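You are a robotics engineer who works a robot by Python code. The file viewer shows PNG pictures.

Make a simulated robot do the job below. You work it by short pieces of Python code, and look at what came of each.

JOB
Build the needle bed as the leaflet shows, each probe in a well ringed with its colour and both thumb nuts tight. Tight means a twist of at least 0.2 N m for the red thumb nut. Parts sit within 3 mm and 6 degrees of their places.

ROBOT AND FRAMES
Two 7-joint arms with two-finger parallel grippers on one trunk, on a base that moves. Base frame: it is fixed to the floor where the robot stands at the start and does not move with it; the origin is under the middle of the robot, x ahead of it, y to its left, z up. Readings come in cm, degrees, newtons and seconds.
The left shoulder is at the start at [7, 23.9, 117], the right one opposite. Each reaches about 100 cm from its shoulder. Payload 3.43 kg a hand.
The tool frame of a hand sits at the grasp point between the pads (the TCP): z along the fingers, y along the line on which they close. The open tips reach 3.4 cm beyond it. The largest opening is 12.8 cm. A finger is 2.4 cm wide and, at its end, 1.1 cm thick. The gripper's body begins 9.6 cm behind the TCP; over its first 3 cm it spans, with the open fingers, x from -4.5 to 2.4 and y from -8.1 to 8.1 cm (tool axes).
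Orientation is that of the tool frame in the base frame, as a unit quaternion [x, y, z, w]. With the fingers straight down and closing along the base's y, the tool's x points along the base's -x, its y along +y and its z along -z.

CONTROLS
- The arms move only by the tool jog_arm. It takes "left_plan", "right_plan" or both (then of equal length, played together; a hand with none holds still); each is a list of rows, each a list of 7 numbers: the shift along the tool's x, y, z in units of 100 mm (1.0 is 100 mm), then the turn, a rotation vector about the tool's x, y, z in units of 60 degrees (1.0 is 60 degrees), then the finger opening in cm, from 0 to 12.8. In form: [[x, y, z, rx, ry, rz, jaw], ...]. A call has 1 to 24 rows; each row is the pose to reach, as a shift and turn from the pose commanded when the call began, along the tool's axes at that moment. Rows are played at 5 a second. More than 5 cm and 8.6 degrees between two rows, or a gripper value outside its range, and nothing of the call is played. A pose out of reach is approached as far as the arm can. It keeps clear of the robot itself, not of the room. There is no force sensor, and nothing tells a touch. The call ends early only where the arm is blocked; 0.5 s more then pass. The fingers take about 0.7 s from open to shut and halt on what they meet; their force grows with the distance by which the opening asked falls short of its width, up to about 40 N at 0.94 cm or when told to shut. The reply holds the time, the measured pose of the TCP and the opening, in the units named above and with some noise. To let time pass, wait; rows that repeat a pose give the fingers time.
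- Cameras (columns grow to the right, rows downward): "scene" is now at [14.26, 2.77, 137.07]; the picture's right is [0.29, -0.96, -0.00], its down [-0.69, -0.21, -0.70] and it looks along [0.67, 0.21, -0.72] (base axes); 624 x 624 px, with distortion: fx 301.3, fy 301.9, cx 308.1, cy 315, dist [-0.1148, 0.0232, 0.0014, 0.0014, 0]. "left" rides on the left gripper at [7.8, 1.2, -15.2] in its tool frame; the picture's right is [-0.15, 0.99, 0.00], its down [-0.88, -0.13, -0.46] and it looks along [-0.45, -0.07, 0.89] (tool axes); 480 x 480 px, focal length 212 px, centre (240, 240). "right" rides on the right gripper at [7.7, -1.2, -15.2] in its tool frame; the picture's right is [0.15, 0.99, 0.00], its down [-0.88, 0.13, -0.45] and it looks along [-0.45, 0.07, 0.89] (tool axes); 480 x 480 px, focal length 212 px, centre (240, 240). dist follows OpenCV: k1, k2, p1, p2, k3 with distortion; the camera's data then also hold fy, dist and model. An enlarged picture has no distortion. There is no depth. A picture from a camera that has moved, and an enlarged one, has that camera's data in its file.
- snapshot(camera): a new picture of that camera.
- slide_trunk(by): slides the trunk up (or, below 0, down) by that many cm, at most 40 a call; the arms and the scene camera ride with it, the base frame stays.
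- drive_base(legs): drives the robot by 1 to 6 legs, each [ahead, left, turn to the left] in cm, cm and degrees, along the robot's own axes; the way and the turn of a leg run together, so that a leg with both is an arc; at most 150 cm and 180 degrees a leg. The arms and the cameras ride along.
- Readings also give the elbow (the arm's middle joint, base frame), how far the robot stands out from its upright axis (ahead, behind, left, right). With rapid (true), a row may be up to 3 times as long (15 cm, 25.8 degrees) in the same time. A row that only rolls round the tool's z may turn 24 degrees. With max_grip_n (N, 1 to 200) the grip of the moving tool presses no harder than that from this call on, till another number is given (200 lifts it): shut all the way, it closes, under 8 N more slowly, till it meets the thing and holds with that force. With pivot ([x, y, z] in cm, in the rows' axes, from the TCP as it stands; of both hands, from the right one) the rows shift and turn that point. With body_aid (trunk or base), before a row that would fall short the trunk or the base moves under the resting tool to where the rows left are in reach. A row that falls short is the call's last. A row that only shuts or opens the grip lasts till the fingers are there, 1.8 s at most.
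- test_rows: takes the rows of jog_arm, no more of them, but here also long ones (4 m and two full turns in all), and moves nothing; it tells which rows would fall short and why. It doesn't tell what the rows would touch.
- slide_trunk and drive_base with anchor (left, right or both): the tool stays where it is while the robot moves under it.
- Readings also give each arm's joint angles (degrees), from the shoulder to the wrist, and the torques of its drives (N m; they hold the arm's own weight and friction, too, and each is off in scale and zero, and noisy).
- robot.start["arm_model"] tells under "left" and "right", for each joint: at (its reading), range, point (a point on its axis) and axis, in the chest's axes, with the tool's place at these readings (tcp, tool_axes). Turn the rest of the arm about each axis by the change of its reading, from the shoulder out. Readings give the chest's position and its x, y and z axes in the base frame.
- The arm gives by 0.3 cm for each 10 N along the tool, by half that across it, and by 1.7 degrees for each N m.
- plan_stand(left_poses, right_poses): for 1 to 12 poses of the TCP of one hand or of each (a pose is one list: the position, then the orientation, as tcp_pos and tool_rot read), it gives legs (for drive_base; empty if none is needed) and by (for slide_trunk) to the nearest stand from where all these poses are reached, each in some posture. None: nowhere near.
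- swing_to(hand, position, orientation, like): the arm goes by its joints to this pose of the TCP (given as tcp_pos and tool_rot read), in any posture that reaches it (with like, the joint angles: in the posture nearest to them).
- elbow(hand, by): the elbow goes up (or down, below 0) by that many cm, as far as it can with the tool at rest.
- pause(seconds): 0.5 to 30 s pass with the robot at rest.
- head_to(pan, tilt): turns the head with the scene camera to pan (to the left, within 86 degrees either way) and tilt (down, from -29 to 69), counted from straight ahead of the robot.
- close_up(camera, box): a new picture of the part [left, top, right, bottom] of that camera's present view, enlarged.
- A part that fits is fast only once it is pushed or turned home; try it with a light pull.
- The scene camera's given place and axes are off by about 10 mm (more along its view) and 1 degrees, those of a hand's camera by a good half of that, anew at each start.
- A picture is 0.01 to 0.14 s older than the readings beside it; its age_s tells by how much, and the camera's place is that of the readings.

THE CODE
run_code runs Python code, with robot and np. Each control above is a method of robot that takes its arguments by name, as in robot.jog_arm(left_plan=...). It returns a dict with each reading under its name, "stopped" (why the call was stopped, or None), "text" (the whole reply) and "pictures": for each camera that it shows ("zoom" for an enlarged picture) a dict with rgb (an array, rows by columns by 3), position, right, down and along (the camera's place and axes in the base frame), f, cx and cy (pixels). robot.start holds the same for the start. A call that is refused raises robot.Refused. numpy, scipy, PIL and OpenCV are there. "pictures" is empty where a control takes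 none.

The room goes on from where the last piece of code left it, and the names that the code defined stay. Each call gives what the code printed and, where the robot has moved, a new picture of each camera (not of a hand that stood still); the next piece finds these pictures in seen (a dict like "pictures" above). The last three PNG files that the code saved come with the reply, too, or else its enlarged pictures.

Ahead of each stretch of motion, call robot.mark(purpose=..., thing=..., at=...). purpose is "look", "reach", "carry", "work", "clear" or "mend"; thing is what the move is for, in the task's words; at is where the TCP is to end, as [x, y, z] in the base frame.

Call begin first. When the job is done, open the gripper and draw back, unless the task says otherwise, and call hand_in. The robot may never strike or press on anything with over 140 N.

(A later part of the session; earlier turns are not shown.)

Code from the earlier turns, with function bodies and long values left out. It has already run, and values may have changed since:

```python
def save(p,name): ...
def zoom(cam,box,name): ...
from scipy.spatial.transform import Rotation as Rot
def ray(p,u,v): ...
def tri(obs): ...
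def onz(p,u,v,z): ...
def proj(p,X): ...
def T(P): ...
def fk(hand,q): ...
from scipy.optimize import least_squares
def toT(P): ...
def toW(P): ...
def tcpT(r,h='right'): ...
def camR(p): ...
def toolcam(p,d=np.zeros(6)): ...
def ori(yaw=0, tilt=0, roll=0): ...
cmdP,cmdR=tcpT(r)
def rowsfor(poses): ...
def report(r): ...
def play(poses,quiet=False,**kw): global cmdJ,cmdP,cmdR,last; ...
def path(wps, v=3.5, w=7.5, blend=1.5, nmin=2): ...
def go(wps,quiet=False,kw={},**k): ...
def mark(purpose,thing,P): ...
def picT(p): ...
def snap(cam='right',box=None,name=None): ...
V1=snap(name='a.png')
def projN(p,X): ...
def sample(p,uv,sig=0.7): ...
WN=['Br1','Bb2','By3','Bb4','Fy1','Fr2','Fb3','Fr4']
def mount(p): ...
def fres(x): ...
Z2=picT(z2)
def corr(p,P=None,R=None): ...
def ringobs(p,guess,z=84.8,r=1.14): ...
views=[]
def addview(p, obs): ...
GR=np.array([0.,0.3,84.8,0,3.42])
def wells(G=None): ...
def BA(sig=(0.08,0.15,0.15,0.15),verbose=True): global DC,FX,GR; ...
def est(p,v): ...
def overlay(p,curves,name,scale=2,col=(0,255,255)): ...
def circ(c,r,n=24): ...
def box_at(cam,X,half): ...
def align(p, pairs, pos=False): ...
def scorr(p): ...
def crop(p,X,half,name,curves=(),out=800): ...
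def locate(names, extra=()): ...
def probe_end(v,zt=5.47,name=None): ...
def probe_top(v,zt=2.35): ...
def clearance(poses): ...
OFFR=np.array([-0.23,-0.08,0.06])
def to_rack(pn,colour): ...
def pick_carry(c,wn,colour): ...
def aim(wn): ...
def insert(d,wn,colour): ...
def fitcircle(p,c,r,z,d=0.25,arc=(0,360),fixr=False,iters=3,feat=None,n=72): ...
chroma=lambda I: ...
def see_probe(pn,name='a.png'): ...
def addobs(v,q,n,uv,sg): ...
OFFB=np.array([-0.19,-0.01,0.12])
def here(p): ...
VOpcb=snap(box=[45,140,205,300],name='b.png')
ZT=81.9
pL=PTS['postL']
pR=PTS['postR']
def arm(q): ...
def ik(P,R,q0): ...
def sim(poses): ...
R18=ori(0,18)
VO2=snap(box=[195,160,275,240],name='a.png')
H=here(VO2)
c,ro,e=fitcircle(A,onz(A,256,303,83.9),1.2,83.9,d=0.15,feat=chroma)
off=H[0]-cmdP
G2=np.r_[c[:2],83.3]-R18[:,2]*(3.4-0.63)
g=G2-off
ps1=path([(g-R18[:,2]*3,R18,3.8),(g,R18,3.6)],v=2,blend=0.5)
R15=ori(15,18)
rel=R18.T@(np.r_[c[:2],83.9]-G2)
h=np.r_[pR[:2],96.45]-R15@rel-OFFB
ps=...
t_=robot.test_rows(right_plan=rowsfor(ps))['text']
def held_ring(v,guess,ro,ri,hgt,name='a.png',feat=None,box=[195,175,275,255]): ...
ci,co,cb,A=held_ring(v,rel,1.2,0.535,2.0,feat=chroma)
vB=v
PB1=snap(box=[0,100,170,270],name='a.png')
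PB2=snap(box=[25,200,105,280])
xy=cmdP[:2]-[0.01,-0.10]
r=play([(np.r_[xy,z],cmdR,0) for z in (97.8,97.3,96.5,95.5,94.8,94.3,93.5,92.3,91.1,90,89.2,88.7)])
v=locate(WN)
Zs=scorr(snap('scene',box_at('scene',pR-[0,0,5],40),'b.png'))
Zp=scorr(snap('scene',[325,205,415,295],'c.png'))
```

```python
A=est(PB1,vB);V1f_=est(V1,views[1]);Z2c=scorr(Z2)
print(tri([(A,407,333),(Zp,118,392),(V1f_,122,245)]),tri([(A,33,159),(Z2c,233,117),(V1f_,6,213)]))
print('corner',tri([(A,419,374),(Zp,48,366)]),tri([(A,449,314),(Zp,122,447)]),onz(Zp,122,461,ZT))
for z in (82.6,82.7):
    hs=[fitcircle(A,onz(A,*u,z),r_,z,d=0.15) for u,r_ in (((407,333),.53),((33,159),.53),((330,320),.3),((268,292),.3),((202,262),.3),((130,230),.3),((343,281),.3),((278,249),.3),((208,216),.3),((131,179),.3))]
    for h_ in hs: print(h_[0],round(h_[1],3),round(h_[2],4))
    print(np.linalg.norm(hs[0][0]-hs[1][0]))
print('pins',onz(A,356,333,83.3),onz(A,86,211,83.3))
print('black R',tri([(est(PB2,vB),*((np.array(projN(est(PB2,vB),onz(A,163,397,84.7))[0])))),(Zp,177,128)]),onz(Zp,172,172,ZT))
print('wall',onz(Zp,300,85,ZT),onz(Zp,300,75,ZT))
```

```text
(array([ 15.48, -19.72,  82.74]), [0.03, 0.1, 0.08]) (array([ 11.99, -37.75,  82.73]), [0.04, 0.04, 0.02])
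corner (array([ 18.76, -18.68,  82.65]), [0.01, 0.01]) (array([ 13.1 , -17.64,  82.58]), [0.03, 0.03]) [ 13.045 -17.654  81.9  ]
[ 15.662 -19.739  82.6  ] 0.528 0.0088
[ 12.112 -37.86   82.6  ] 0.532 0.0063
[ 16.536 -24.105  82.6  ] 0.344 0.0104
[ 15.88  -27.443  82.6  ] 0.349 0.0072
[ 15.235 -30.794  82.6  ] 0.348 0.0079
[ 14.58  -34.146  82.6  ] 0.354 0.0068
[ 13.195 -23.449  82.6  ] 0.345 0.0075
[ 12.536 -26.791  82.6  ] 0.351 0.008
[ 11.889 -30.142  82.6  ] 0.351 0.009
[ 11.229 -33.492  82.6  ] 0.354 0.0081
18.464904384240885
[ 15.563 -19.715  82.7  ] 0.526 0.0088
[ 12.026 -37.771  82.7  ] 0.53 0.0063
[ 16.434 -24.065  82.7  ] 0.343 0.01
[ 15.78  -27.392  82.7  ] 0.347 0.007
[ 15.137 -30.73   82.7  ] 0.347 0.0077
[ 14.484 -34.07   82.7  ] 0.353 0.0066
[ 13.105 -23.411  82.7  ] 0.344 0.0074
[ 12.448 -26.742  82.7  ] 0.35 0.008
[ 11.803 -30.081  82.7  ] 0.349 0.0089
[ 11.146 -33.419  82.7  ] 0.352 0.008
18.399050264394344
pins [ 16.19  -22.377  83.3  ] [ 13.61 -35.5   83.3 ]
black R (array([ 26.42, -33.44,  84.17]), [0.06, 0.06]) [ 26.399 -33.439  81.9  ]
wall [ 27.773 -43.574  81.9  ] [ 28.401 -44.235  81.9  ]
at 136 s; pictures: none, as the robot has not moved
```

```python
mark('clear','second orange spacer',np.r_[cmdP[:2],98])
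play([(cmdP+[0,0,0.1],cmdR,3.1)],quiet=True)
p0=cmdP.copy();PLC=np.array([13.8,-28.75]);RPL=ori(-101.1)
mark('reach','white plate',np.r_[PLC,85.4])
ps=path([(np.r_[p0[:2],98.4],cmdR,3.2),([5,-15,99],ori(-25,10),4.5),(np.r_[PLC+[-0.5,1],95],ori(-92,1),8),(np.r_[PLC,91.5]-OFFR,RPL,8)],v=4,w=8.3,blend=1)
o=sim(ps);print(len(ps),o[-1][0].round(0),min(x[2][3][1] for x in o))
t_=robot.test_rows(right_plan=rowsfor(ps))['text'];print(t_);assert 'every row' in t_
play(ps)
VP=snap(box=[140,90,330,280],name='a.png');VPfull=snap()
snap('scene',[270,270,380,380],'b.png');
```

```text
19 [ 76.  75. -75.  83. -94.  90. -71.] -32.74185140476988
every row is in reach
t 141.5 stop None tcp [ 13.842 -28.768  91.45 ] err [-0.188 -0.098  0.01 ] rot err [ 0.15 -0.07  0.1 ] w 7.99 elbow [-20. -31. 115.]
   q [76.8, 76.2, -76.5, 84.6, -93.1, 90.1, -70.4] tau [16.74, 4.39, 9.95, -0.94, 0.24, 0.07, 0.2]
at 142 s; pictures: scene, right, a.png, b.png
```

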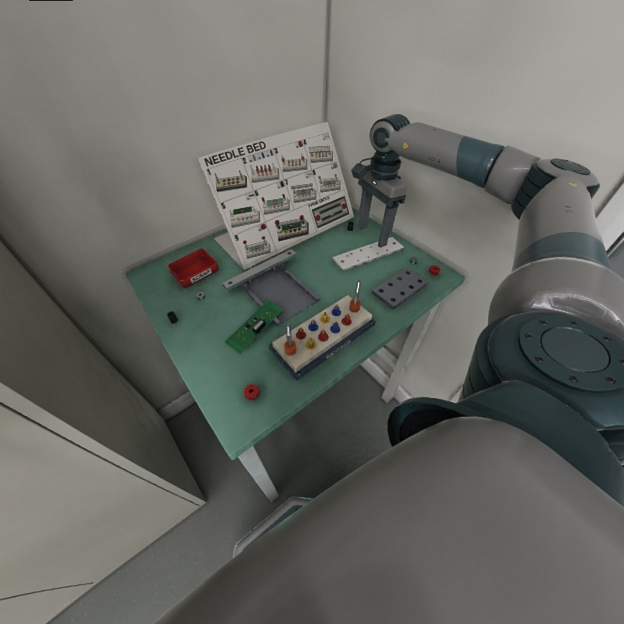

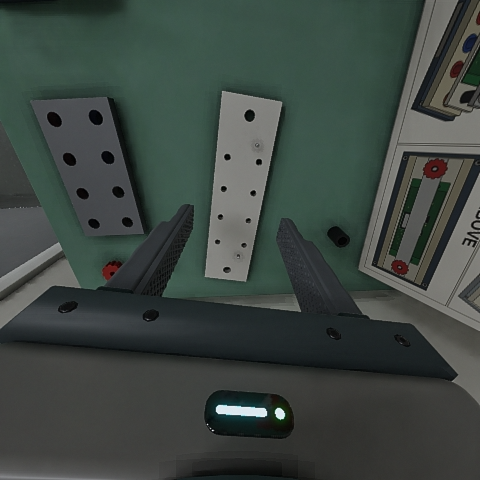

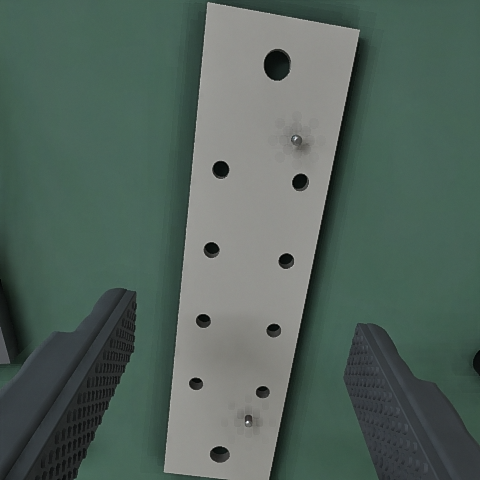

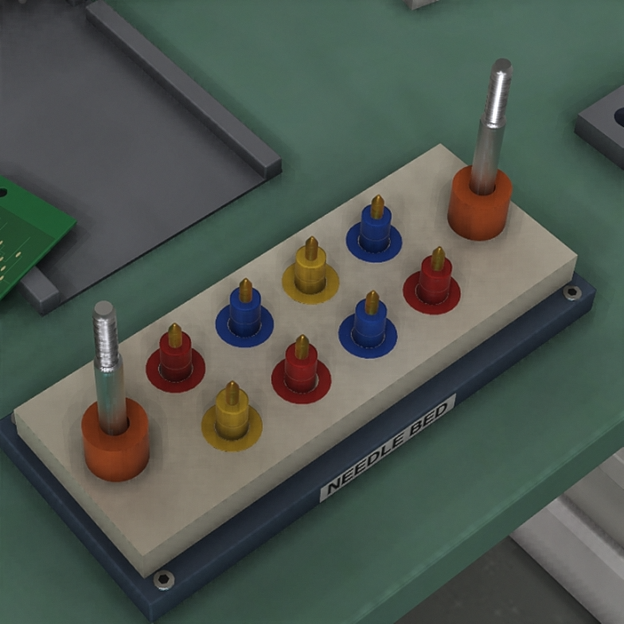

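```python
H=here(VP);A=corr(VP,*H)
pu=[(277,65),(220,454),(300,182),(286,261),(274,330),(263,392),(221,169),(212,250),(203,321),(196,384)]
PM=np.array([[0,9.2,0],[0,-9.2,0]]+[[x,y,0] for x in(1.7,-1.7) for y in(5.1,1.7,-1.7,-5.1)],float);PRAD=[.535,.535]+[.35]*8
hs=[fitcircle(A,onz(A,*u,82.7),r_,82.7,d=0.12) for u,r_ in zip(pu,PRAD)]
U=projN(A,np.array([h_[0] for h_ in hs]));print([round(h_[1],3) for h_ in hs])
def fitpose(A,M,U,P0,R0,sp=1,sr=2):
    f=lambda x:np.r_[(projN(A,M@(Rot.from_rotvec(x[3:]).as_matrix()@R0).T+P0+x[:3])-U).ravel()/0.2,x[:3]/sp,x[3:]/np.radians(sr)]
    s=least_squares(f,np.zeros(6),x_scale=[1,1,1,.1,.1,.1],loss='soft_l1',f_scale=2);R=Rot.from_rotvec(s.x[3:]).as_matrix()@R0
    return P0+s.x[:3],R,np.abs(s.fun[:-6]).max()*0.2
Rz=lambda a:Rot.from_euler('z',a,degrees=True).as_matrix()
Pp,Rp,e=fitpose(A,PM,U,np.r_[PLC,82.7],Rz(-11.1));print(Pp,Rot.from_matrix(Rp).as_euler('xyz',degrees=True),e)
def inpl(u,v,dz=0):
    o,d_=ray(A,u,v);o=Rp.T@(o-Pp);d_=Rp.T@d_;return o+d_*(dz-o[2])/d_[2]
print('corners',inpl(207.5,2),inpl(359.5,30),inpl(164.5,472));print('pins',inpl(296.5,140,0.6),inpl(248,422,0.6))
print('off',H[0]-cmdP,Rot.from_matrix(H[1]@cmdR.T).as_rotvec(degrees=True))
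VPb=snap(box=[300,200,380,280],name='a.png');VPn=snap(box=[70,225,150,305]);VPp=snap(box=[215,105,295,185],name='b.png');VPp2=snap(box=[195,215,275,295],name='c.png')
```

```text
[np.float64(0.529), np.float64(0.53), np.float64(0.351), np.float64(0.35), np.float64(0.35), np.float64(0.35), np.float64(0.35), np.float64(0.349), np.float64(0.35), np.float64(0.351)]
[ 13.845 -28.716  82.748] [  0.121   0.045 -10.972] 0.06572308275588057
corners [-2.896 10.797  0.   ] [ 2.878 10.789  0.   ] [ -2.863 -10.773  -0.   ]
pins [1.168 6.718 0.6  ] [ 1.155 -6.587  0.6  ]
off [-0.158 -0.094  0.065] [ 0.053 -0.068  0.021]
at 142 s; pictures: a.png, b.png, c.png
```

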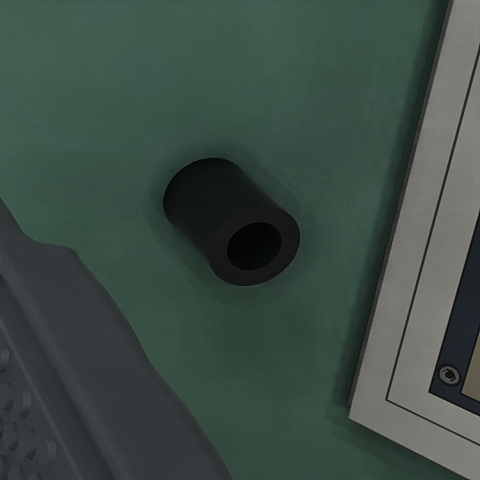

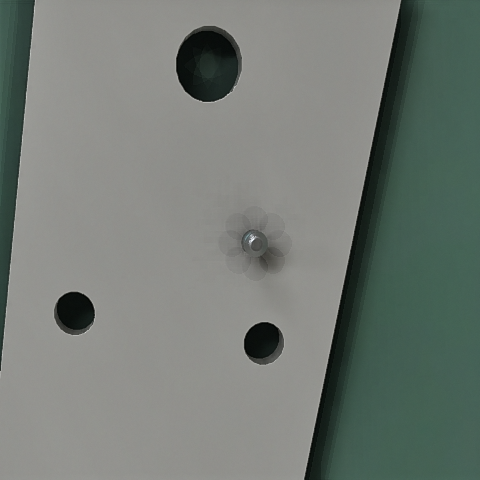

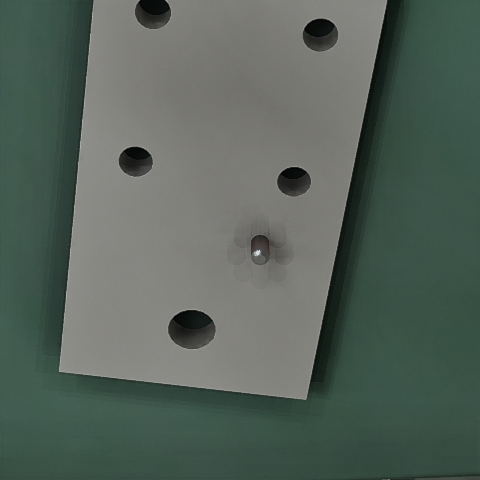

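```python
off=H[0]-cmdP;RPL=ori(-101.0);g=np.r_[Pp[:2],85.45]-off
mark('reach','white plate',g+off)
play(path([(g+[0,0,3],RPL,7.6),(g,RPL,7.2)],v=2,blend=0.5),quiet=True)
r=play([(cmdP,cmdR,0)],max_grip_n=35)
assert 5.4<r['right_gripper_width']<5.9
BC=(pL+pR)/2;h=np.r_[BC[:2],97.9]-OFFB;RB=ori(-90.1);mark('carry','white plate',np.r_[BC[:2],90.4])
ps=path([(g+[0,0,3],RPL,0),([9,-21,98.5],ori(-98),0),(h+[0,0,1.2],RB,0),(h,RB,0)],v=3,blend=1.2)
play(ps)
VQ=snap(box=[130,80,340,290],name='a.png');VQfull=snap()
snap('scene',[260,245,390,375],'b.png');
```

```text
t 144.2 stop None tcp [ 13.937 -28.704  85.48 ] err [-0.067 -0.082  0.095] rot err [ 0.22  0.07 -0.26] w 5.73 elbow [-20. -30. 114.]
   q [71.0, 75.1, -78.0, 83.1, -93.9, 82.9, -70.6] tau [15.98, 8.02, 9.28, -0.22, 0.18, -0.09, 0.18]
t 148.5 stop None tcp [-0.136  0.728 97.88 ] err [-0.196 -0.029  0.1  ] rot err [0.16 0.2  0.07] w 5.73 elbow [-16. -29. 117.]
   q [84.1, 70.3, -74.7, 137.3, -84.1, 98.0, -22.3] tau [14.95, 1.68, 8.2, -1.49, 0.22, -0.09, 0.15]
at 149 s; pictures: scene, right, a.png, b.png
```

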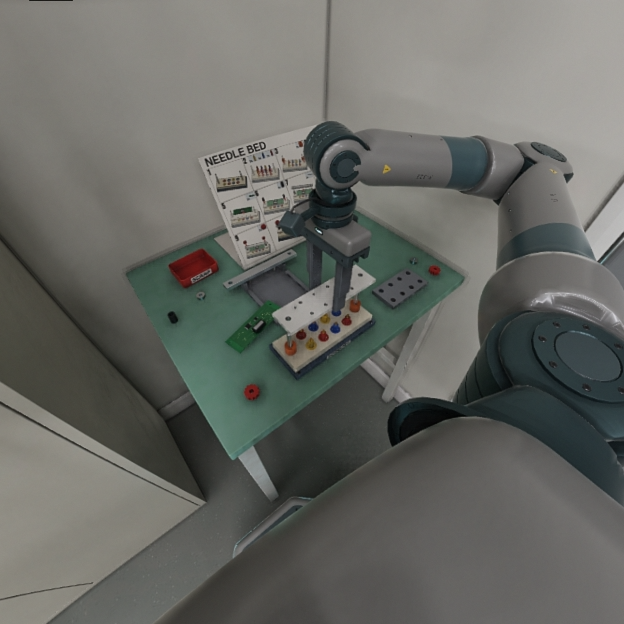

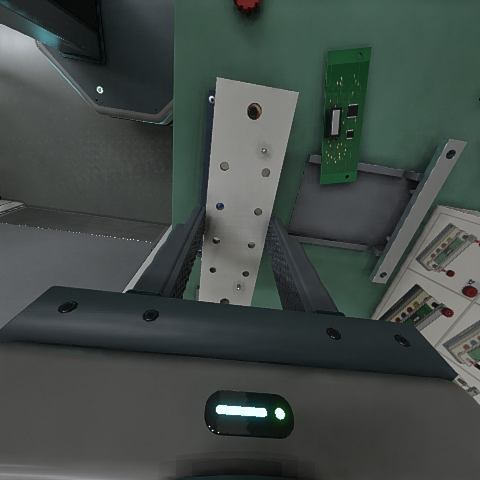

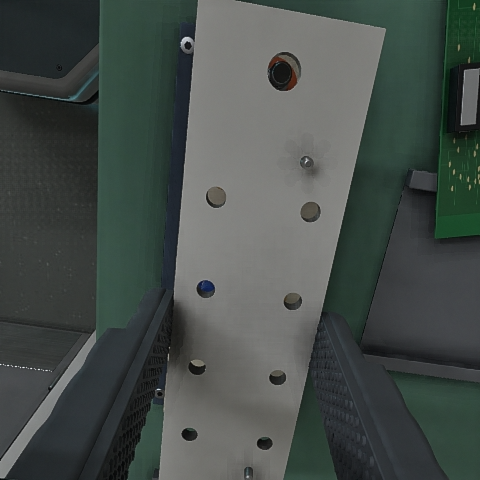

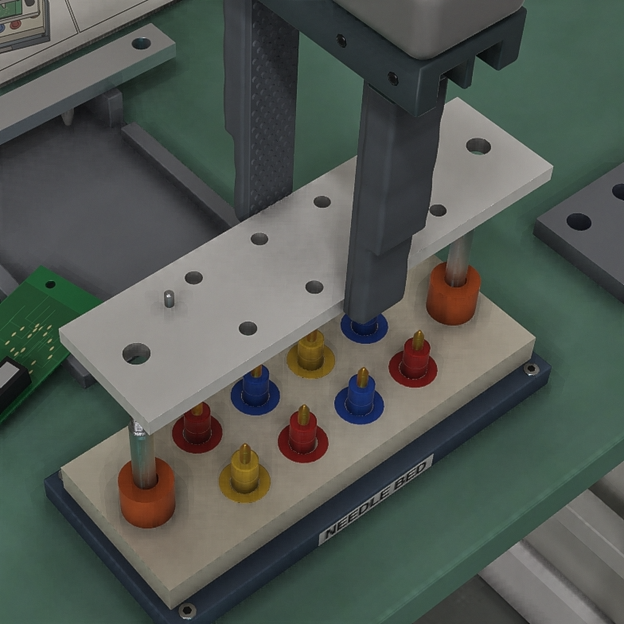

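```python
VQh=snap(box=[215,70,295,150]);H=here(VQ)
A=corr(VQh,*H);pt,rr,e=fitcircle(A,pL,0.298,pL[2],d=0.1);print('post L seen at',pt-pL,rr,e)
H=(H[0]-(pt-pL),H[1]);A=corr(VQ,*H)
P0=H[0]+H[1]@[0,0,2.72];R0=Rz(-0.1)
idx=[0,2,3,4,5,6,7,8,9]
hs=[fitcircle(A,P0+R0@PM[i],PRAD[i],P0[2],d=0.12) for i in idx];print([round(h_[1],3) for h_ in hs],[round(h_[2],3) for h_ in hs])
U=projN(A,np.array([h_[0] for h_ in hs]));Pp,Rp,e=fitpose(A,PM[idx],U,P0,R0);print('hand',Pp,Rot.from_matrix(Rp).as_euler('xyz',degrees=True),e)
print('holes - posts',Pp+Rp@PM[0]-pL,Pp+Rp@PM[1]-pR)
def scene_aligned(box,names,name=None):
    B=scorr(snap('scene',box,name));Wd=wells();oo={}
    for n in names:
        cc,rr,e=fitcircle(B,Wd[n],1.135,GR[2],d=0.25,arc=(50,250))
        if e<0.015 and abs(rr-1.135)<0.04: oo[n]=projN(B,cc)[0]
    B,x,e=align(B,[(Wd[n],u) for n,u in oo.items()]);print('scene aligned on',list(oo),x[:3],round(e,2));return B
B=scene_aligned([260,245,390,375],['Fy1','Fr2','Fb3','Fr4','Br1','Bb2'])
idx2=[0,1,2,3,4,6,7,9]
hs2=[fitcircle(B,Pp+Rp@PM[i],PRAD[i],Pp[2],d=0.15) for i in idx2]
for i,h_ in zip(idx2,hs2): print(i,h_[0]-(Pp+Rp@PM[i]),round(h_[1],3),round(h_[2],3))
overlay(B,[circ(Pp+Rp@PM[i],PRAD[i],12) for i in idx2]+[circ(np.r_[p_[:2],86.885],1.2) for p_ in(pL,pR)],'a.png',scale=1.6)
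A=corr(VQh,*H);crop(A,pL,80,'b.png',[circ(pL,0.298),circ(Pp+Rp@PM[0],0.53)],out=600)
```

```text
post L seen at [ 0.063 -0.011  0.   ] 0.33967178126544817 0.01188938961392158
[np.float64(0.532), np.float64(0.359), np.float64(0.357), np.float64(0.358), np.float64(0.353), np.float64(0.359), np.float64(0.354), np.float64(0.355), np.float64(0.351)] [0.004, 0.004, 0.004, 0.005, 0.005, 0.004, 0.004, 0.004, 0.003]
hand [-0.162  0.646 95.222] [ 0.01  -0.007  0.038] 0.07515108595333686
holes - posts [-0.044 -0.114  1.634] [-0.02  -0.088  1.704]
scene aligned on ['Fy1', 'Fr2', 'Fb3', 'Fr4', 'Br1', 'Bb2'] [-0.  0. -0.] 0.16
0 [ 0.079  0.042 -0.002] 0.535 0.004
1 [ 0.096 -0.015  0.002] 0.535 0.005
2 [ 0.086  0.029 -0.001] 0.356 0.003
3 [ 0.089  0.022 -0.   ] 0.353 0.004
4 [0.089 0.013 0.   ] 0.356 0.005
6 [ 0.081  0.032 -0.001] 0.353 0.004
7 [ 0.083  0.023 -0.   ] 0.354 0.004
9 [0.092 0.003 0.001] 0.357 0.005
at 149 s; pictures: a.png, b.png
```

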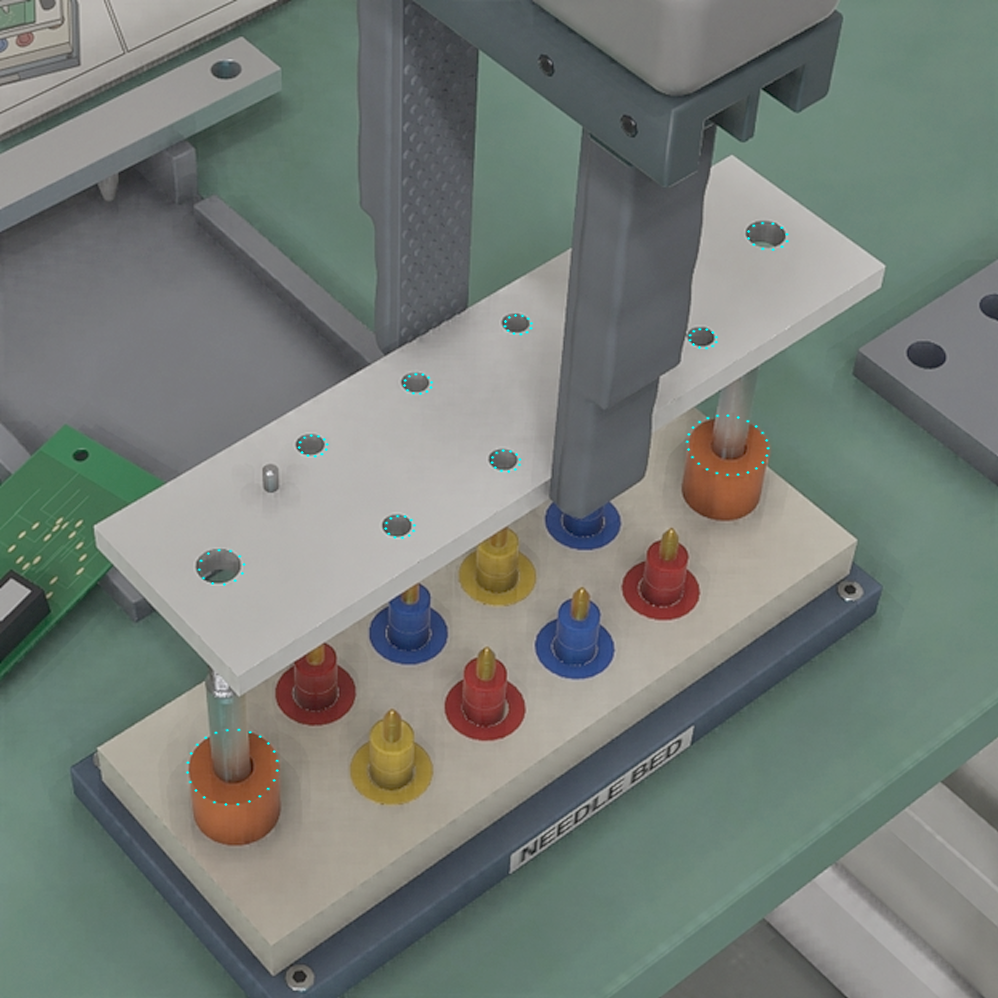

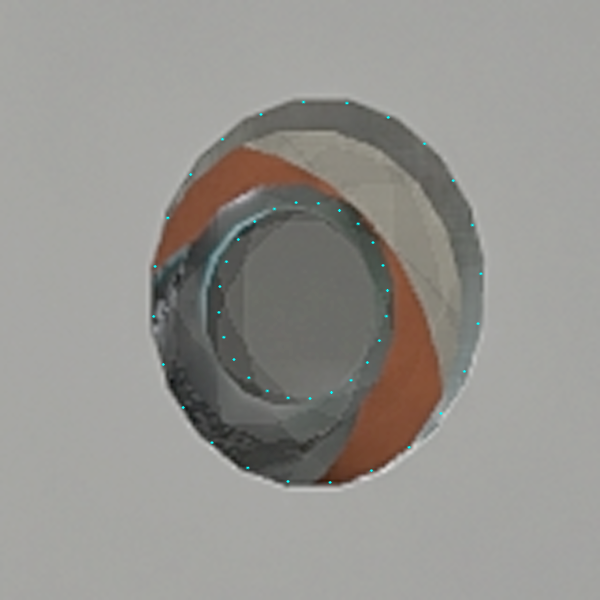

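```python
xy=cmdP[:2]+[0.075,0.09];RB=ori(-90.17);z0=cmdP[2];bot=Pp[2]-0.8
zz=lambda b:z0+(b-bot)
r=play([(np.r_[xy,zz(b)],RB,0) for b in (94.0,93.5,92.8,91.9,91.2,90.7,90.1)])
assert tcpT(r)[0][2]-cmdP[2]<0.35
r=play([(np.r_[xy,zz(b)],RB,0) for b in (89.4,88.6,87.9,87.4,87.0,86.65)])
snap('scene',[270,270,380,380],'b.png');VR=snap(box=[130,80,340,290],name='a.png')
```

```text
t 150.6 stop None tcp [-0.233  0.6   93.56 ] err [-0.369 -0.246  0.102] rot err [ 0.11  0.3  -0.12] w 5.73 elbow [-16. -29. 115.]
   q [78.5, 70.5, -77.1, 137.6, -90.9, 94.1, -22.7] tau [14.82, 2.39, 8.22, -1.27, -0.24, 0.11, 0.1]
t 152.1 stop None tcp [-0.098  0.787 90.47 ] err [-0.233 -0.059  0.462] rot err [ 0.27  0.25 -0.12] w 5.73 elbow [-17. -29. 114.]
   q [74.5, 70.4, -78.8, 137.2, -95.8, 91.3, -23.1] tau [12.63, 2.61, 6.58, -1.73, -0.48, -0.34, 0.06]
at 152 s; pictures: scene, right, b.png, a.png
```

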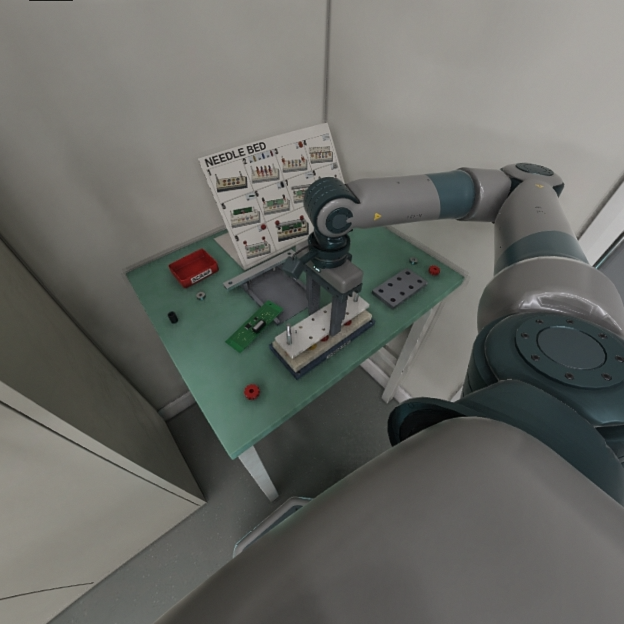

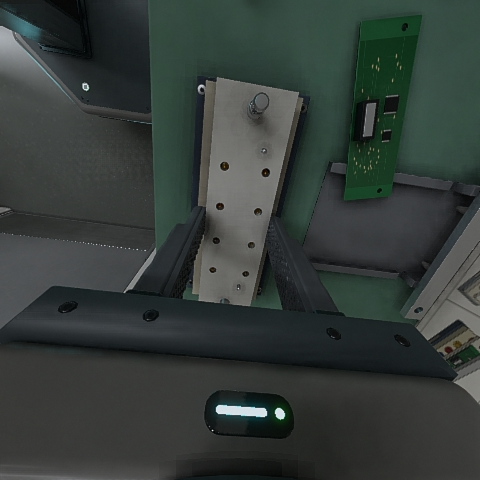

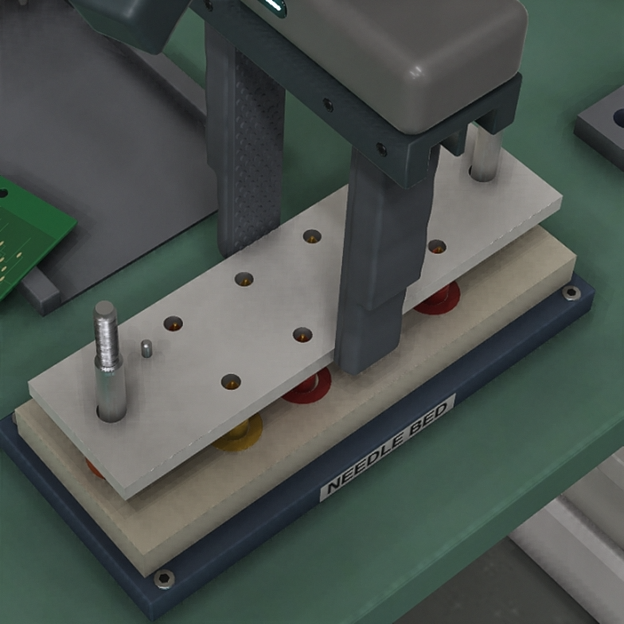

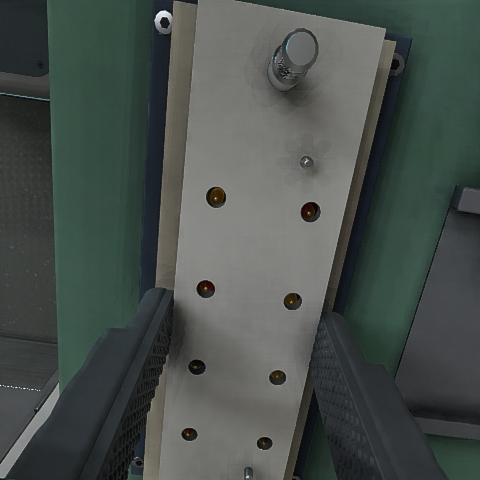

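```python
HR=here(VR);vR=dict(est=HR)
PC1=snap(box=[285,10,480,205],name='a.png');PC2=snap(box=[330,80,410,160],name='b.png')
SC1=scorr(snap('scene',[218,290,292,364],'c.png'))
PCh1=snap(box=[355,0,435,80]);PCh2=snap(box=[330,140,410,220]);PPin=snap(box=[215,95,295,175]);PPin2=snap(box=[195,230,275,310])
```

```text
at 152 s; pictures: a.png, b.png, c.png
```

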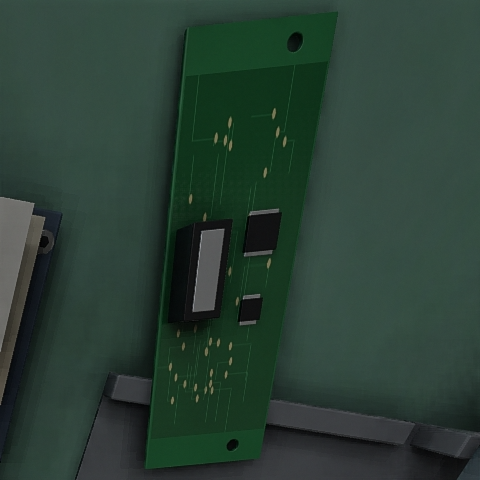

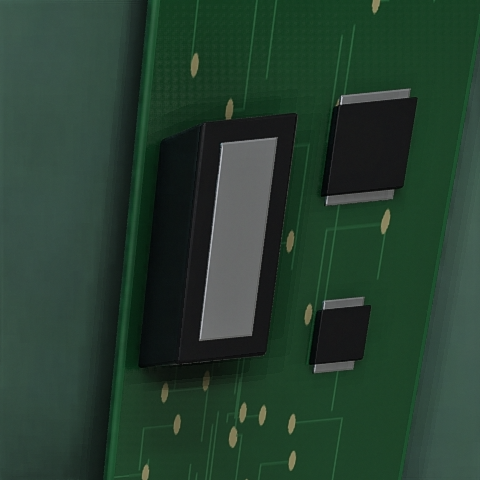

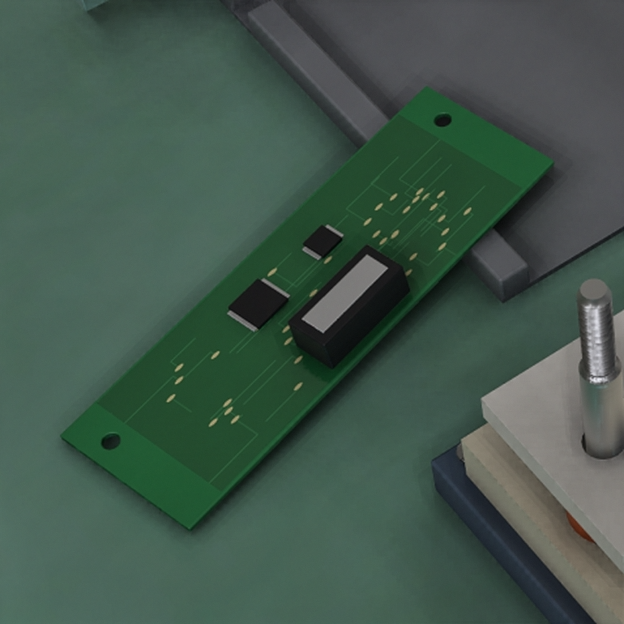

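```python
A=corr(PC1,*HR);A2=corr(PC2,*HR);Ho=here(VOpcb);C=corr(VOpcb,*Ho);B=SC1
pc={}
for n,o in dict(hL=[(A,295,42),(C,415.5,210),(B,110,441)],hR=[(A,232.5,445),(C,97,302),(B,443,120)],
   cLF=[(A,187,29),(C,396,113),(B,190,526)],cLB=[(A,337,12),(C,445,235),(B,61,437)],cRF=[(A,146,467),(C,22,224),(B,554,160)],cRB=[(A,260,459),(C,105,334),(B,428,86)],
   gLF=[(A2,221,143),(C,235,183),(B,321,334)],gLB=[(A2,278,137),(C,245,204),(B,301,320)],gRF=[(A2,199,341),(C,164,203),(B,389,267)],gRB=[(A2,252,335),(C,176,224),(B,369,254)],
   kLF=[(A2,204,123),(B,325,349)],kLB=[(A2,297,113),(B,289,325)],kRF=[(A2,179,361),(B,403,266)],kRB=[(A2,266,353),(B,368,243)],
   bLF=[(A2,161,141),(B,332,367)],bRF=[(A2,139,367),(B,410,285)],chip=[(A2,369,143),(C,280,244),(B,258,303)]).items():
    X,e=tri(o);pc[n]=X;print(n,X,e)
ey=pc['hL']-pc['hR']+pc['cLF']-pc['cRF']+pc['cLB']-pc['cRB'];ey/=np.linalg.norm(ey)
ex=pc['cLB']-pc['cLF']+pc['cRB']-pc['cRF'];ex-=ey*(ex@ey);ex/=np.linalg.norm(ex);Rpcb=np.c_[ex,ey,np.cross(ex,ey)]
Ppcb=np.mean([pc[n] for n in('cLF','cLB','cRF','cRB')],0);print(Ppcb,Rot.from_matrix(Rpcb).as_euler('ZXY',degrees=True))
for n in pc: print(n,Rpcb.T@(pc[n]-Ppcb))
```

```text
hL [11.55 18.16 82.13] [0.03, 0.04, 0.05]
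hR [14.63  5.16 83.28] [0.04, 0.02, 0.04]
cLF [ 7.82 17.93 82.13] [0.02, 0.03, 0.02]
cLB [12.68 19.12 81.93] [0.03, 0.02, 0.04]
cRF [11.22  3.68 83.41] [0.02, 0.0, 0.02]
cRB [16.26  4.68 83.02] [0.06, 0.03, 0.04]
gLF [ 9.81 12.31 83.81] [0.05, 0.05, 0.07]
gLB [10.58 12.48 83.83] [0.05, 0.05, 0.07]
gRF [10.36  9.75 84.15] [0.04, 0.03, 0.04]
gRB [11.14  9.93 84.13] [0.03, 0.03, 0.05]
kLF [ 9.58 12.5  83.52] [0.05, 0.05]
kLB [10.87 12.81 83.54] [0.05, 0.05]
kRF [10.27  9.42 83.98] [0.02, 0.02]
kRB [11.55  9.73 84.  ] [0.02, 0.02]
bLF [ 9.52 12.38 82.6 ] [0.01, 0.01]
bRF [10.17  9.31 83.1 ] [0.04, 0.04]
chip [12.58 12.8  82.78] [0.03, 0.02, 0.03]
[11.995 11.352 82.623] [13.566 -4.692  3.409]
hL [1.159 6.74  0.128]
hR [ 1.1   -6.669  0.178]
cLF [-2.518  7.389 -0.037]
cLB [2.489 7.422 0.062]
cRF [-2.56  -7.317  0.037]
cRB [ 2.589 -7.494 -0.062]
gLF [-1.973  1.341  1.186]
gLB [-1.188  1.324  1.252]
gRF [-2.047 -1.295  1.307]
gRB [-1.246 -1.302  1.334]
kLF [-2.136  1.603  0.907]
kLB [-0.813  1.6    1.005]
kRF [-2.2   -1.58   1.104]
kRB [-0.886 -1.581  1.202]
bLF [-2.167  1.576 -0.022]
bRF [-2.27  -1.591  0.214]
chip [0.891 1.253 0.314]
at 152 s; pictures: none, as the robot has not moved
```

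```python
nrm=Rot.from_euler('x',-4.85,degrees=True).as_matrix()
Rpcb=nrm@Rz(13.55);Ppcb=(pc['hL']+pc['hR'])/2-Rpcb@[1.15,0,0];print(Ppcb)
RG=Rpcb@ori(-90);CONN=np.array([-1.55,0,0])
Gp=Ppcb+Rpcb@(CONN+[0,0,0.38+3.4]);hov=Gp-RG[:,2]*4.5
mark('clear','white plate',np.r_[cmdP[:2],94.5])
play([(cmdP+[0,0,0.3],cmdR,6.9)],quiet=True);p0=cmdP.copy()
mark('reach','circuit board',Gp)
ps=path([(np.r_[p0[:2],94.5],cmdR,6.9),([7.5,4,95],Rot.from_matrix([cmdR,RG]).mean().as_matrix(),4),(hov+[0,0,1.5],RG,2.6),(hov-OFFB,RG,2.6)],v=3,blend=1);cl=clearance(ps);print(cl);assert cl>0.5
play(ps)
PD=snap(box=[170,105,350,285],name='a.png');PDc=snap(box=[198,165,278,245],name='b.png')
snap('scene',[270,270,380,380],'c.png');
```

```text
[11.972 11.392 82.728]
4.55
t 155.9 stop None tcp [10.355 11.775 91.07 ] err [-0.3    0.035  0.181] rot err [0.05 0.18 0.13] w 2.59 elbow [ -2. -18. 112.]
   q [79.4, 45.7, -81.5, 120.9, -97.2, 99.0, -29.0] tau [23.34, 1.08, 9.1, -0.35, 0.31, 0.17, 0.2]
at 156 s; pictures: scene, right, a.png, b.png, c.png
```

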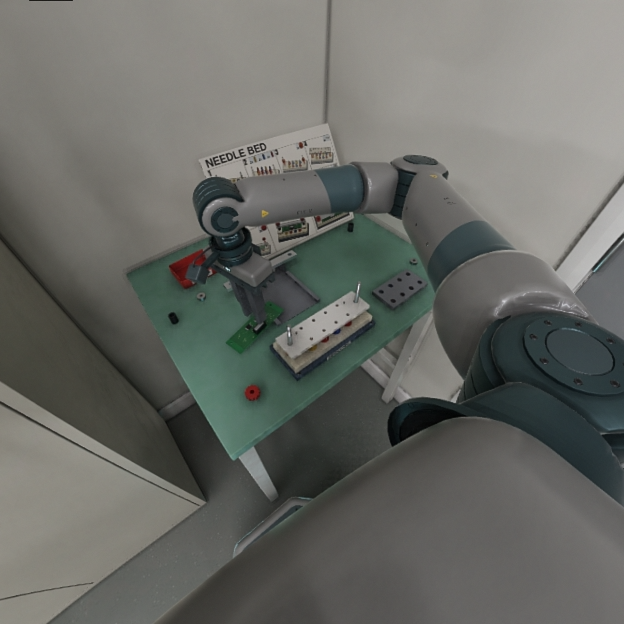

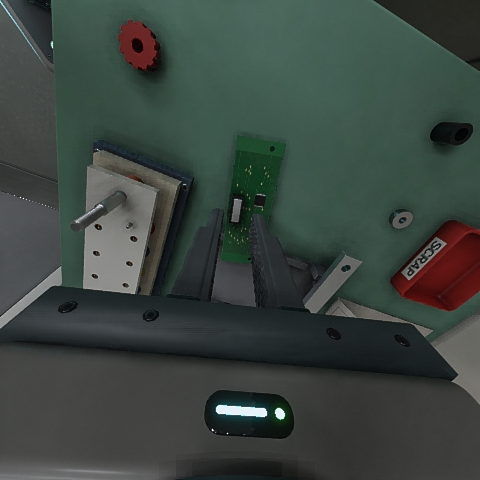

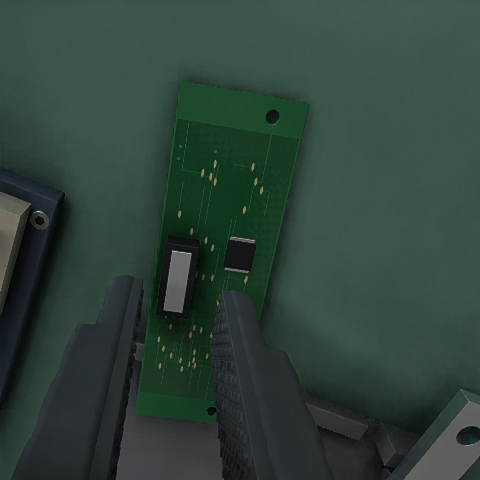

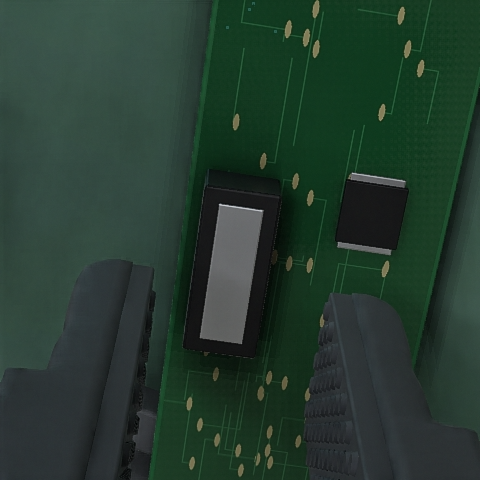

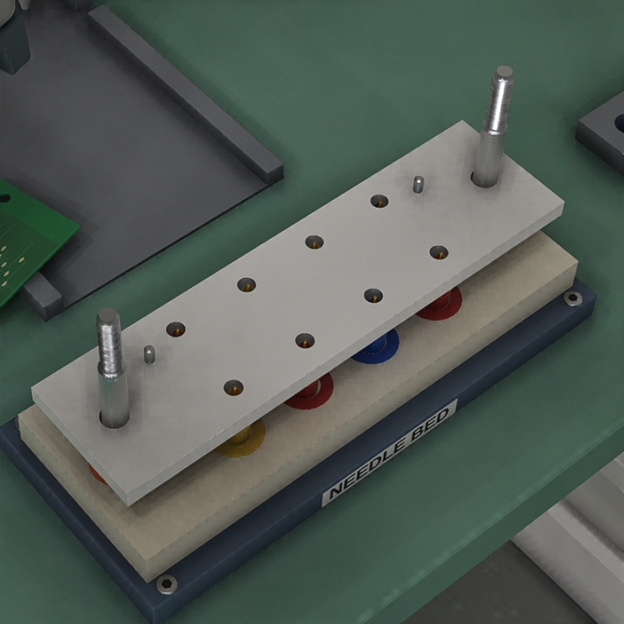

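```python
from scipy import ndimage as ndi
def pads(p):
    I=p['rgb'].astype(float);s=I[...,0]-I[...,2]*0.9-0.0*I[...,1]
    m=(I[...,0]>55)&(I[...,0]-I[...,2]>18)&(abs(I[...,0]-I[...,1])<22)
    lab,n=ndi.label(m);out=[]
    for i in range(1,n+1):
        k=lab==i
        if k.sum()<6: continue
        k2=ndi.binary_dilation(k,iterations=1);wg=np.clip(I[...,0]-np.median(I[...,0][ndi.binary_dilation(k,iterations=3)&~k2]),0,None)*k2
        y,x=np.nonzero(k2);out.append(((x*wg[y,x]).sum()/wg.sum()+.5,(y*wg[y,x]).sum()/wg.sum()+.5,k.sum()))
    return np.array(out)
def onplane(A,u,v,P,R,dz=0):
    o,d_=ray(A,u,v);o=R.T@(o-P);d_=R.T@d_;return o+d_*(dz-o[2])/d_[2]
HD=here(PD);VS=[corr(PD,*HD),corr(PC1,*HR),corr(VOpcb,*Ho),SC1]
holes=[[(272.5,117),(211,411)],[(295,42),(232.5,445)],[(415.5,210),(97,302)],[(110,441),(443,120)]]
dets=[]
for A,hh in zip(VS,holes):
    b=pads(A);X=np.array([onplane(A,u,v,Ppcb,Rpcb) for u,v,_ in b]);hl=onplane(A,*hh[0],Ppcb,Rpcb);hr=onplane(A,*hh[1],Ppcb,Rpcb)
    X=X-((hl+hr)/2-[1.15,0,0]);k=(abs(X[:,0])<2.4)&(abs(X[:,1])<6.3);dets.append((b[k],X[k]));print(k.sum(),hl,hr)
M0=dets[0][1];obs=[]
keep=[i for i in range(len(M0)) if sum(np.linalg.norm(d_[1]-M0[i],axis=1).min()<0.13 for d_ in dets)>=3]
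PADM=M0[keep].copy();PADM[:,2]=0
for vi,(b,X) in enumerate(dets):
    for i,m in enumerate(PADM):
        dd=np.linalg.norm(X-m,axis=1);j=dd.argmin()
        if dd[j]<0.13: obs.append((vi,i,b[j,:2]))
gray=[[(PDc,(219.5,205)),(PDc,(263.5,210)),(PDc,(200.5,340)),(PDc,(242.5,343.5))],[(PC2,(221,143)),(PC2,(278,137)),(PC2,(199,341)),(PC2,(252,335))],[(VOpcb,u) for u in((235,183),(245,204),(164,203),(176,224))],[(SC1,u) for u in((321,334),(301,320),(389,267),(369,254))]]
def shift(A,x):
    R=Rot.from_rotvec(x[3:]).as_matrix();return dict(A,position=A['position']+x[:3],right=R@A['right'],down=R@A['down'],along=R@A['along'])
def withK(A,p): return dict(A,f=p['f'],cx=p['cx'],cy=p['cy'])
n=len(PADM)
def f(x):
    P=Ppcb+x[:3];R=Rot.from_rotvec(x[3:6]).as_matrix()@Rpcb;D=x[6:30].reshape(4,6);gx,gw,gl,gh,hy=x[30:35];M=np.c_[x[35:].reshape(n,2),np.zeros(n)];res=[]
    for vi in range(4):
        A=shift(VS[vi],D[vi]);o=[q for q in obs if q[0]==vi]
        res.append((projN(A,M[[q[1] for q in o]]@R.T+P)-np.array([q[2] for q in o])).ravel()/0.3)
        res.append((projN(A,np.array([[1.15,hy,0],[1.15,-hy,0]])@R.T+P)-np.array(holes[vi])).ravel()/0.5)
        G=np.array([[gx-gw,gl,gh],[gx+gw,gl,gh],[gx-gw,-gl,gh],[gx+gw,-gl,gh]])@R.T+P
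        res.append((projN(withK(A,gray[vi][0][0]),G)-np.array([q[1] for q in gray[vi]])).ravel()/0.8)
        res+=[D[vi,:3]/(0.05 if vi<3 else 0.4),D[vi,3:]/np.radians(0.1 if vi<3 else 0.3)]
    return np.concatenate(res)
s=least_squares(f,np.r_[np.zeros(30),-1.55,0.4,1.3,1.2,6.7,PADM[:,:2].ravel()],loss='soft_l1',f_scale=2,x_scale='jac');x=s.x
Ppcb2=Ppcb+x[:3];Rpcb2=Rot.from_rotvec(x[3:6]).as_matrix()@Rpcb;PADM=np.c_[x[35:].reshape(n,2),np.zeros(n)]
print(n,'rms',np.sqrt(np.mean(s.fun**2)),Ppcb2,Rot.from_matrix(Rpcb2).as_euler('ZXY',degrees=True),Rot.from_matrix(Rpcb).as_euler('ZXY',degrees=True),'gray',x[30:35]);print(x[6:30].reshape(4,6))
A=shift(corr(PDc,*HD),x[6:12]);gh=x[33]
print([onplane(A,*u,Ppcb2,Rpcb2,gh) for u in((206,187),(281,195),(183,348),(255,357))],[onplane(A,*u,Ppcb2,Rpcb2,0) for u in((210,169),(283,178))])
A=shift(VS[0],x[6:12]);print([onplane(A,*u,Ppcb2,Rpcb2,0) for u in((180,81),(310,102),(136,414))])
PCBX=x.copy()
```

```text
20 [1.097 6.711 0.   ] [ 1.031 -6.695  0.   ]
29 [1.195 6.683 0.   ] [ 1.164 -6.743 -0.   ]
31 [1.154 6.677 0.   ] [ 1.113 -6.733  0.   ]
32 [1.162 6.762 0.   ] [ 1.118 -6.665  0.   ]
20 rms 0.7622742513954489 [11.95  11.369 82.769] [13.571 -4.406  1.353] [13.597 -4.715  1.139] gray [-1.537  0.403  1.31   1.195  6.711]
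[[ 0.015 -0.005  0.001 -0.    -0.001  0.001]
 [-0.02   0.007  0.021  0.     0.001 -0.   ]
 [ 0.004 -0.001 -0.022  0.    -0.    -0.001]
 [ 0.097 -0.1    0.016  0.001  0.001 -0.001]]
[array([-2.219,  1.574,  1.195]), array([-0.876,  1.632,  1.195]), array([-2.223, -1.552,  1.195]), array([-0.85 , -1.533,  1.195])] [array([-2.169,  1.59 ,  0.   ]), array([-0.797,  1.627,  0.   ])]
[array([-2.533,  7.393,  0.   ]), array([2.439, 7.443, 0.   ]), array([-2.49 , -7.411,  0.   ])]
at 156 s; pictures: none, as the robot has not moved
```

```python
PDp=snap(box=[70,180,190,300]);PDbl=snap(box=[400,90,480,170]);PDw=snap(box=[360,180,440,260])
Ppcb,Rpcb=Ppcb2,Rpcb2;CONN=np.array([-1.535,0,0]);RG=Rpcb@ori(-90)
off=HD[0]+PCBX[6:9]-cmdP;print(off)
Gp=Ppcb+Rpcb@(CONN+[0,0,0.36+3.4]);g=Gp-off;mark('reach','circuit board',Gp)
play(path([(g-RG[:,2]*2.5,RG,2.4),(g,RG,2.2)],v=1.8,blend=0.5),quiet=True)
r=play([(cmdP,cmdR,0)],max_grip_n=25)
assert 1.1<r['right_gripper_width']<1.5
RB=ori(-90.1);tb=lambda x,y,z:np.array([x-1.535,y,z+3.76])-OFFB
mark('carry','circuit board',tb(BC[0],BC[1],87.85))
ps=path([(g+[0,0,2.5],RG,0),(tb(9.5,5.5,89.3),ori(-85),0),(tb(5.5,0.8,90.5),RB,0),(tb(BC[0],BC[1],90.5),RB,0),(tb(BC[0],BC[1],89.3),RB,0)],v=2.6,blend=0.8)
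play(ps)
PE=snap(box=[160,95,360,295],name='a.png');PEh=snap(box=[245,95,325,175],name='b.png')
snap('scene',[270,270,380,380],'c.png');
```

```text
[-0.203  0.032  0.155]
t 158.2 stop None tcp [10.403 11.388 86.58 ] err [-0.277  0.108  0.182] rot err [-0.32  0.1   0.28] w 1.3 elbow [ -2. -18. 110.]
   q [75.2, 46.0, -83.5, 119.5, -102.2, 96.0, -30.5] tau [23.07, 1.37, 9.1, 0.3, 0.3, 0.19, 0.23]
t 160.9 stop None tcp [-1.694  0.704 93.06 ] err [-0.219 -0.053  0.12 ] rot err [-0.15  0.06 -0.08] w 1.3 elbow [-17. -29. 115.]
   q [78.7, 71.8, -78.2, 140.3, -91.4, 93.5, -21.3] tau [13.69, 2.53, 7.91, -0.37, 0.14, -0.1, 0.21]
at 161 s; pictures: scene, right, a.png, b.png, c.png
```

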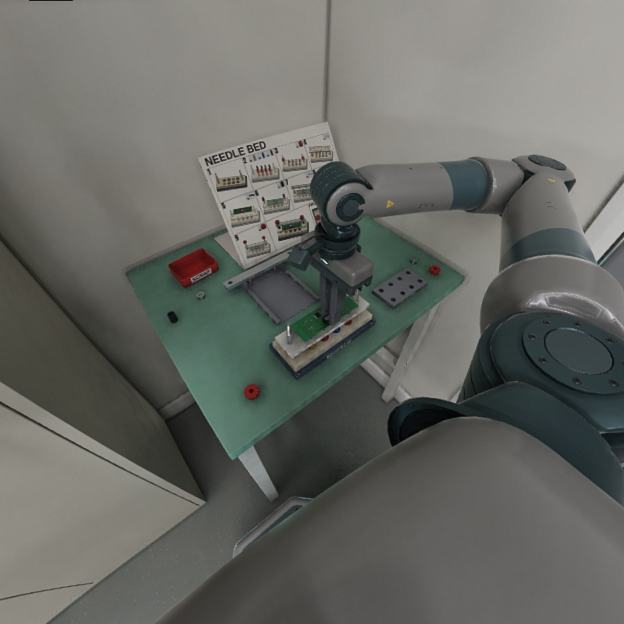

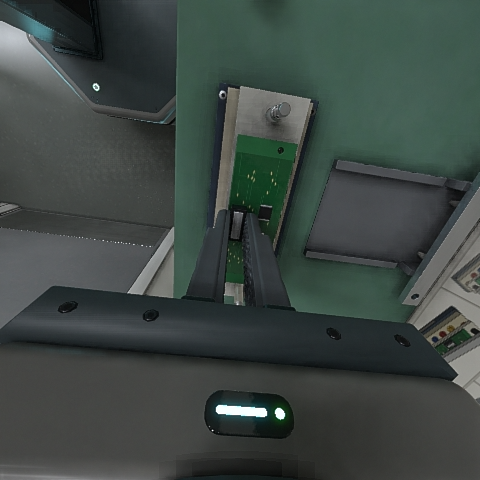

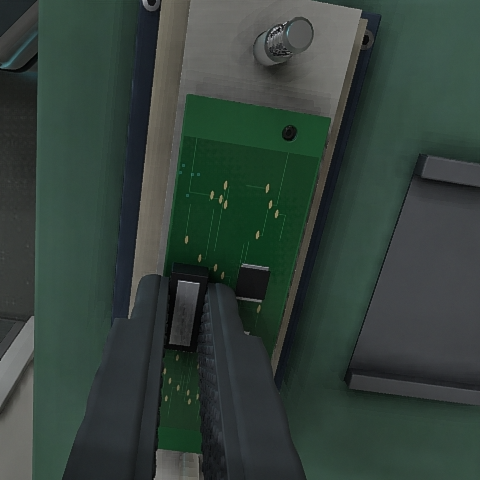

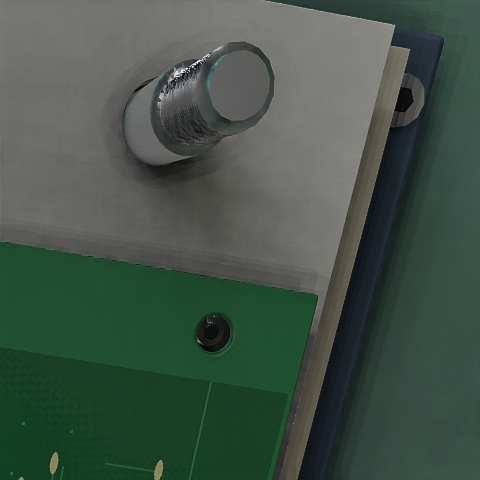

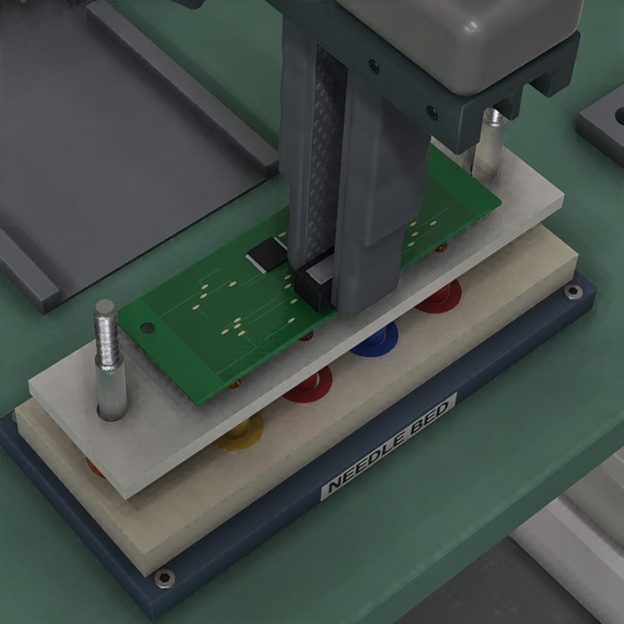

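```python
HE=here(PE);A=corr(PEh,*HE);pt,rr,e=fitcircle(A,onz(A,240,85,pL[2]),0.298,pL[2],d=0.04);print('post L seen',pt-pL,rr,e)
HE=(HE[0]-(pt-pL),HE[1]);A=corr(PE,*HE)
def board_pose(A,P0,R0,extra=[],sp=0.3,sr=1.5):
    b=pads(A);X=np.array([onplane(A,u,v,P0,R0) for u,v,_ in b]);M=[];U=[]
    sh=np.zeros(3)
    for tol in (0.25,0.1):
        M=[];U=[];D=[]
        for m in PADM:
            dd=np.linalg.norm(X-sh-m,axis=1);j=dd.argmin()
            if dd[j]<tol: M.append(m);U.append(b[j,:2]);D.append(X[j]-m)
        sh=np.median(D,0)
    for m,u in extra: M.append(m);U.append(u)
    P,R,e=fitpose(A,np.array(M),np.array(U),P0,R0,sp,sr);print(len(M),'pts',P,Rot.from_matrix(R).as_euler('ZXY',degrees=True),round(e,2));return P,R
P0=HE[0]+HE[1]@[0,1.535,3.76];R0=HE[1]@ori(-90).T
Ah=corr(PEh,*HE);hc,hr,e=fitcircle(Ah,P0+R0@[1.15,6.71,0],0.25,P0[2],d=0.06,arc=(120,330));print('hole',hc,hr,e)
Pb,Rb=board_pose(A,P0,R0,[(np.array([1.15,6.71,0]),projN(A,hc)[0])])
# pins, from the plate's own frame and from the seated views
Ap=corr(PPin,*HR);Ad=corr(PDp,*HD)
print('pin L top in this view',onz(Ah,211,331,88.45))
print('holes',Pb+Rb@[1.15,6.71,0],Pb+Rb@[1.15,-6.71,0])
B=scene_aligned([270,270,380,380],['Fy1','Fr2','Fb3','Fr4'])
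Pb2,Rb2=board_pose(B,Pb,Rb,[],sp=0.1,sr=0.3)
overlay(B,[np.array([Pb+Rb@[x,y,0] for x in(-2.5,2.5) for y in np.linspace(-7.4,7.4,12)]),circ(Pb+Rb@[1.15,6.71,0],0.25,10),np.array([[BC[0]+x,BC[1]+y,87.69] for x in(-2.88,2.88) for y in np.linspace(-10.8,10.8,12)])],'a.png',scale=1.6)
crop(Ah,hc,45,'b.png',[circ(hc,hr)],out=600);save(PDp,'c.png')
```

```text
post L seen [0.012 0.01  0.   ] 0.32885416780287297 0.008325178865156047
hole [ 0.972  7.511 89.291] 0.2472039072941839 0.00578842319312084
15 pts [-0.194  0.791 89.343] [-0.119 -0.008 -0.036] 0.48
pin L top in this view [ 1.091  7.485 88.45 ]
holes [ 0.97   7.499 89.343] [ 0.942 -5.921 89.344]
scene aligned on ['Fy1', 'Fr2', 'Fb3', 'Fr4'] [-0.001 -0.    -0.003] 0.33
16 pts [-0.151  0.837 89.351] [ 0.122 -0.231  0.037] 0.21
at 161 s; pictures: a.png, b.png, c.png
```

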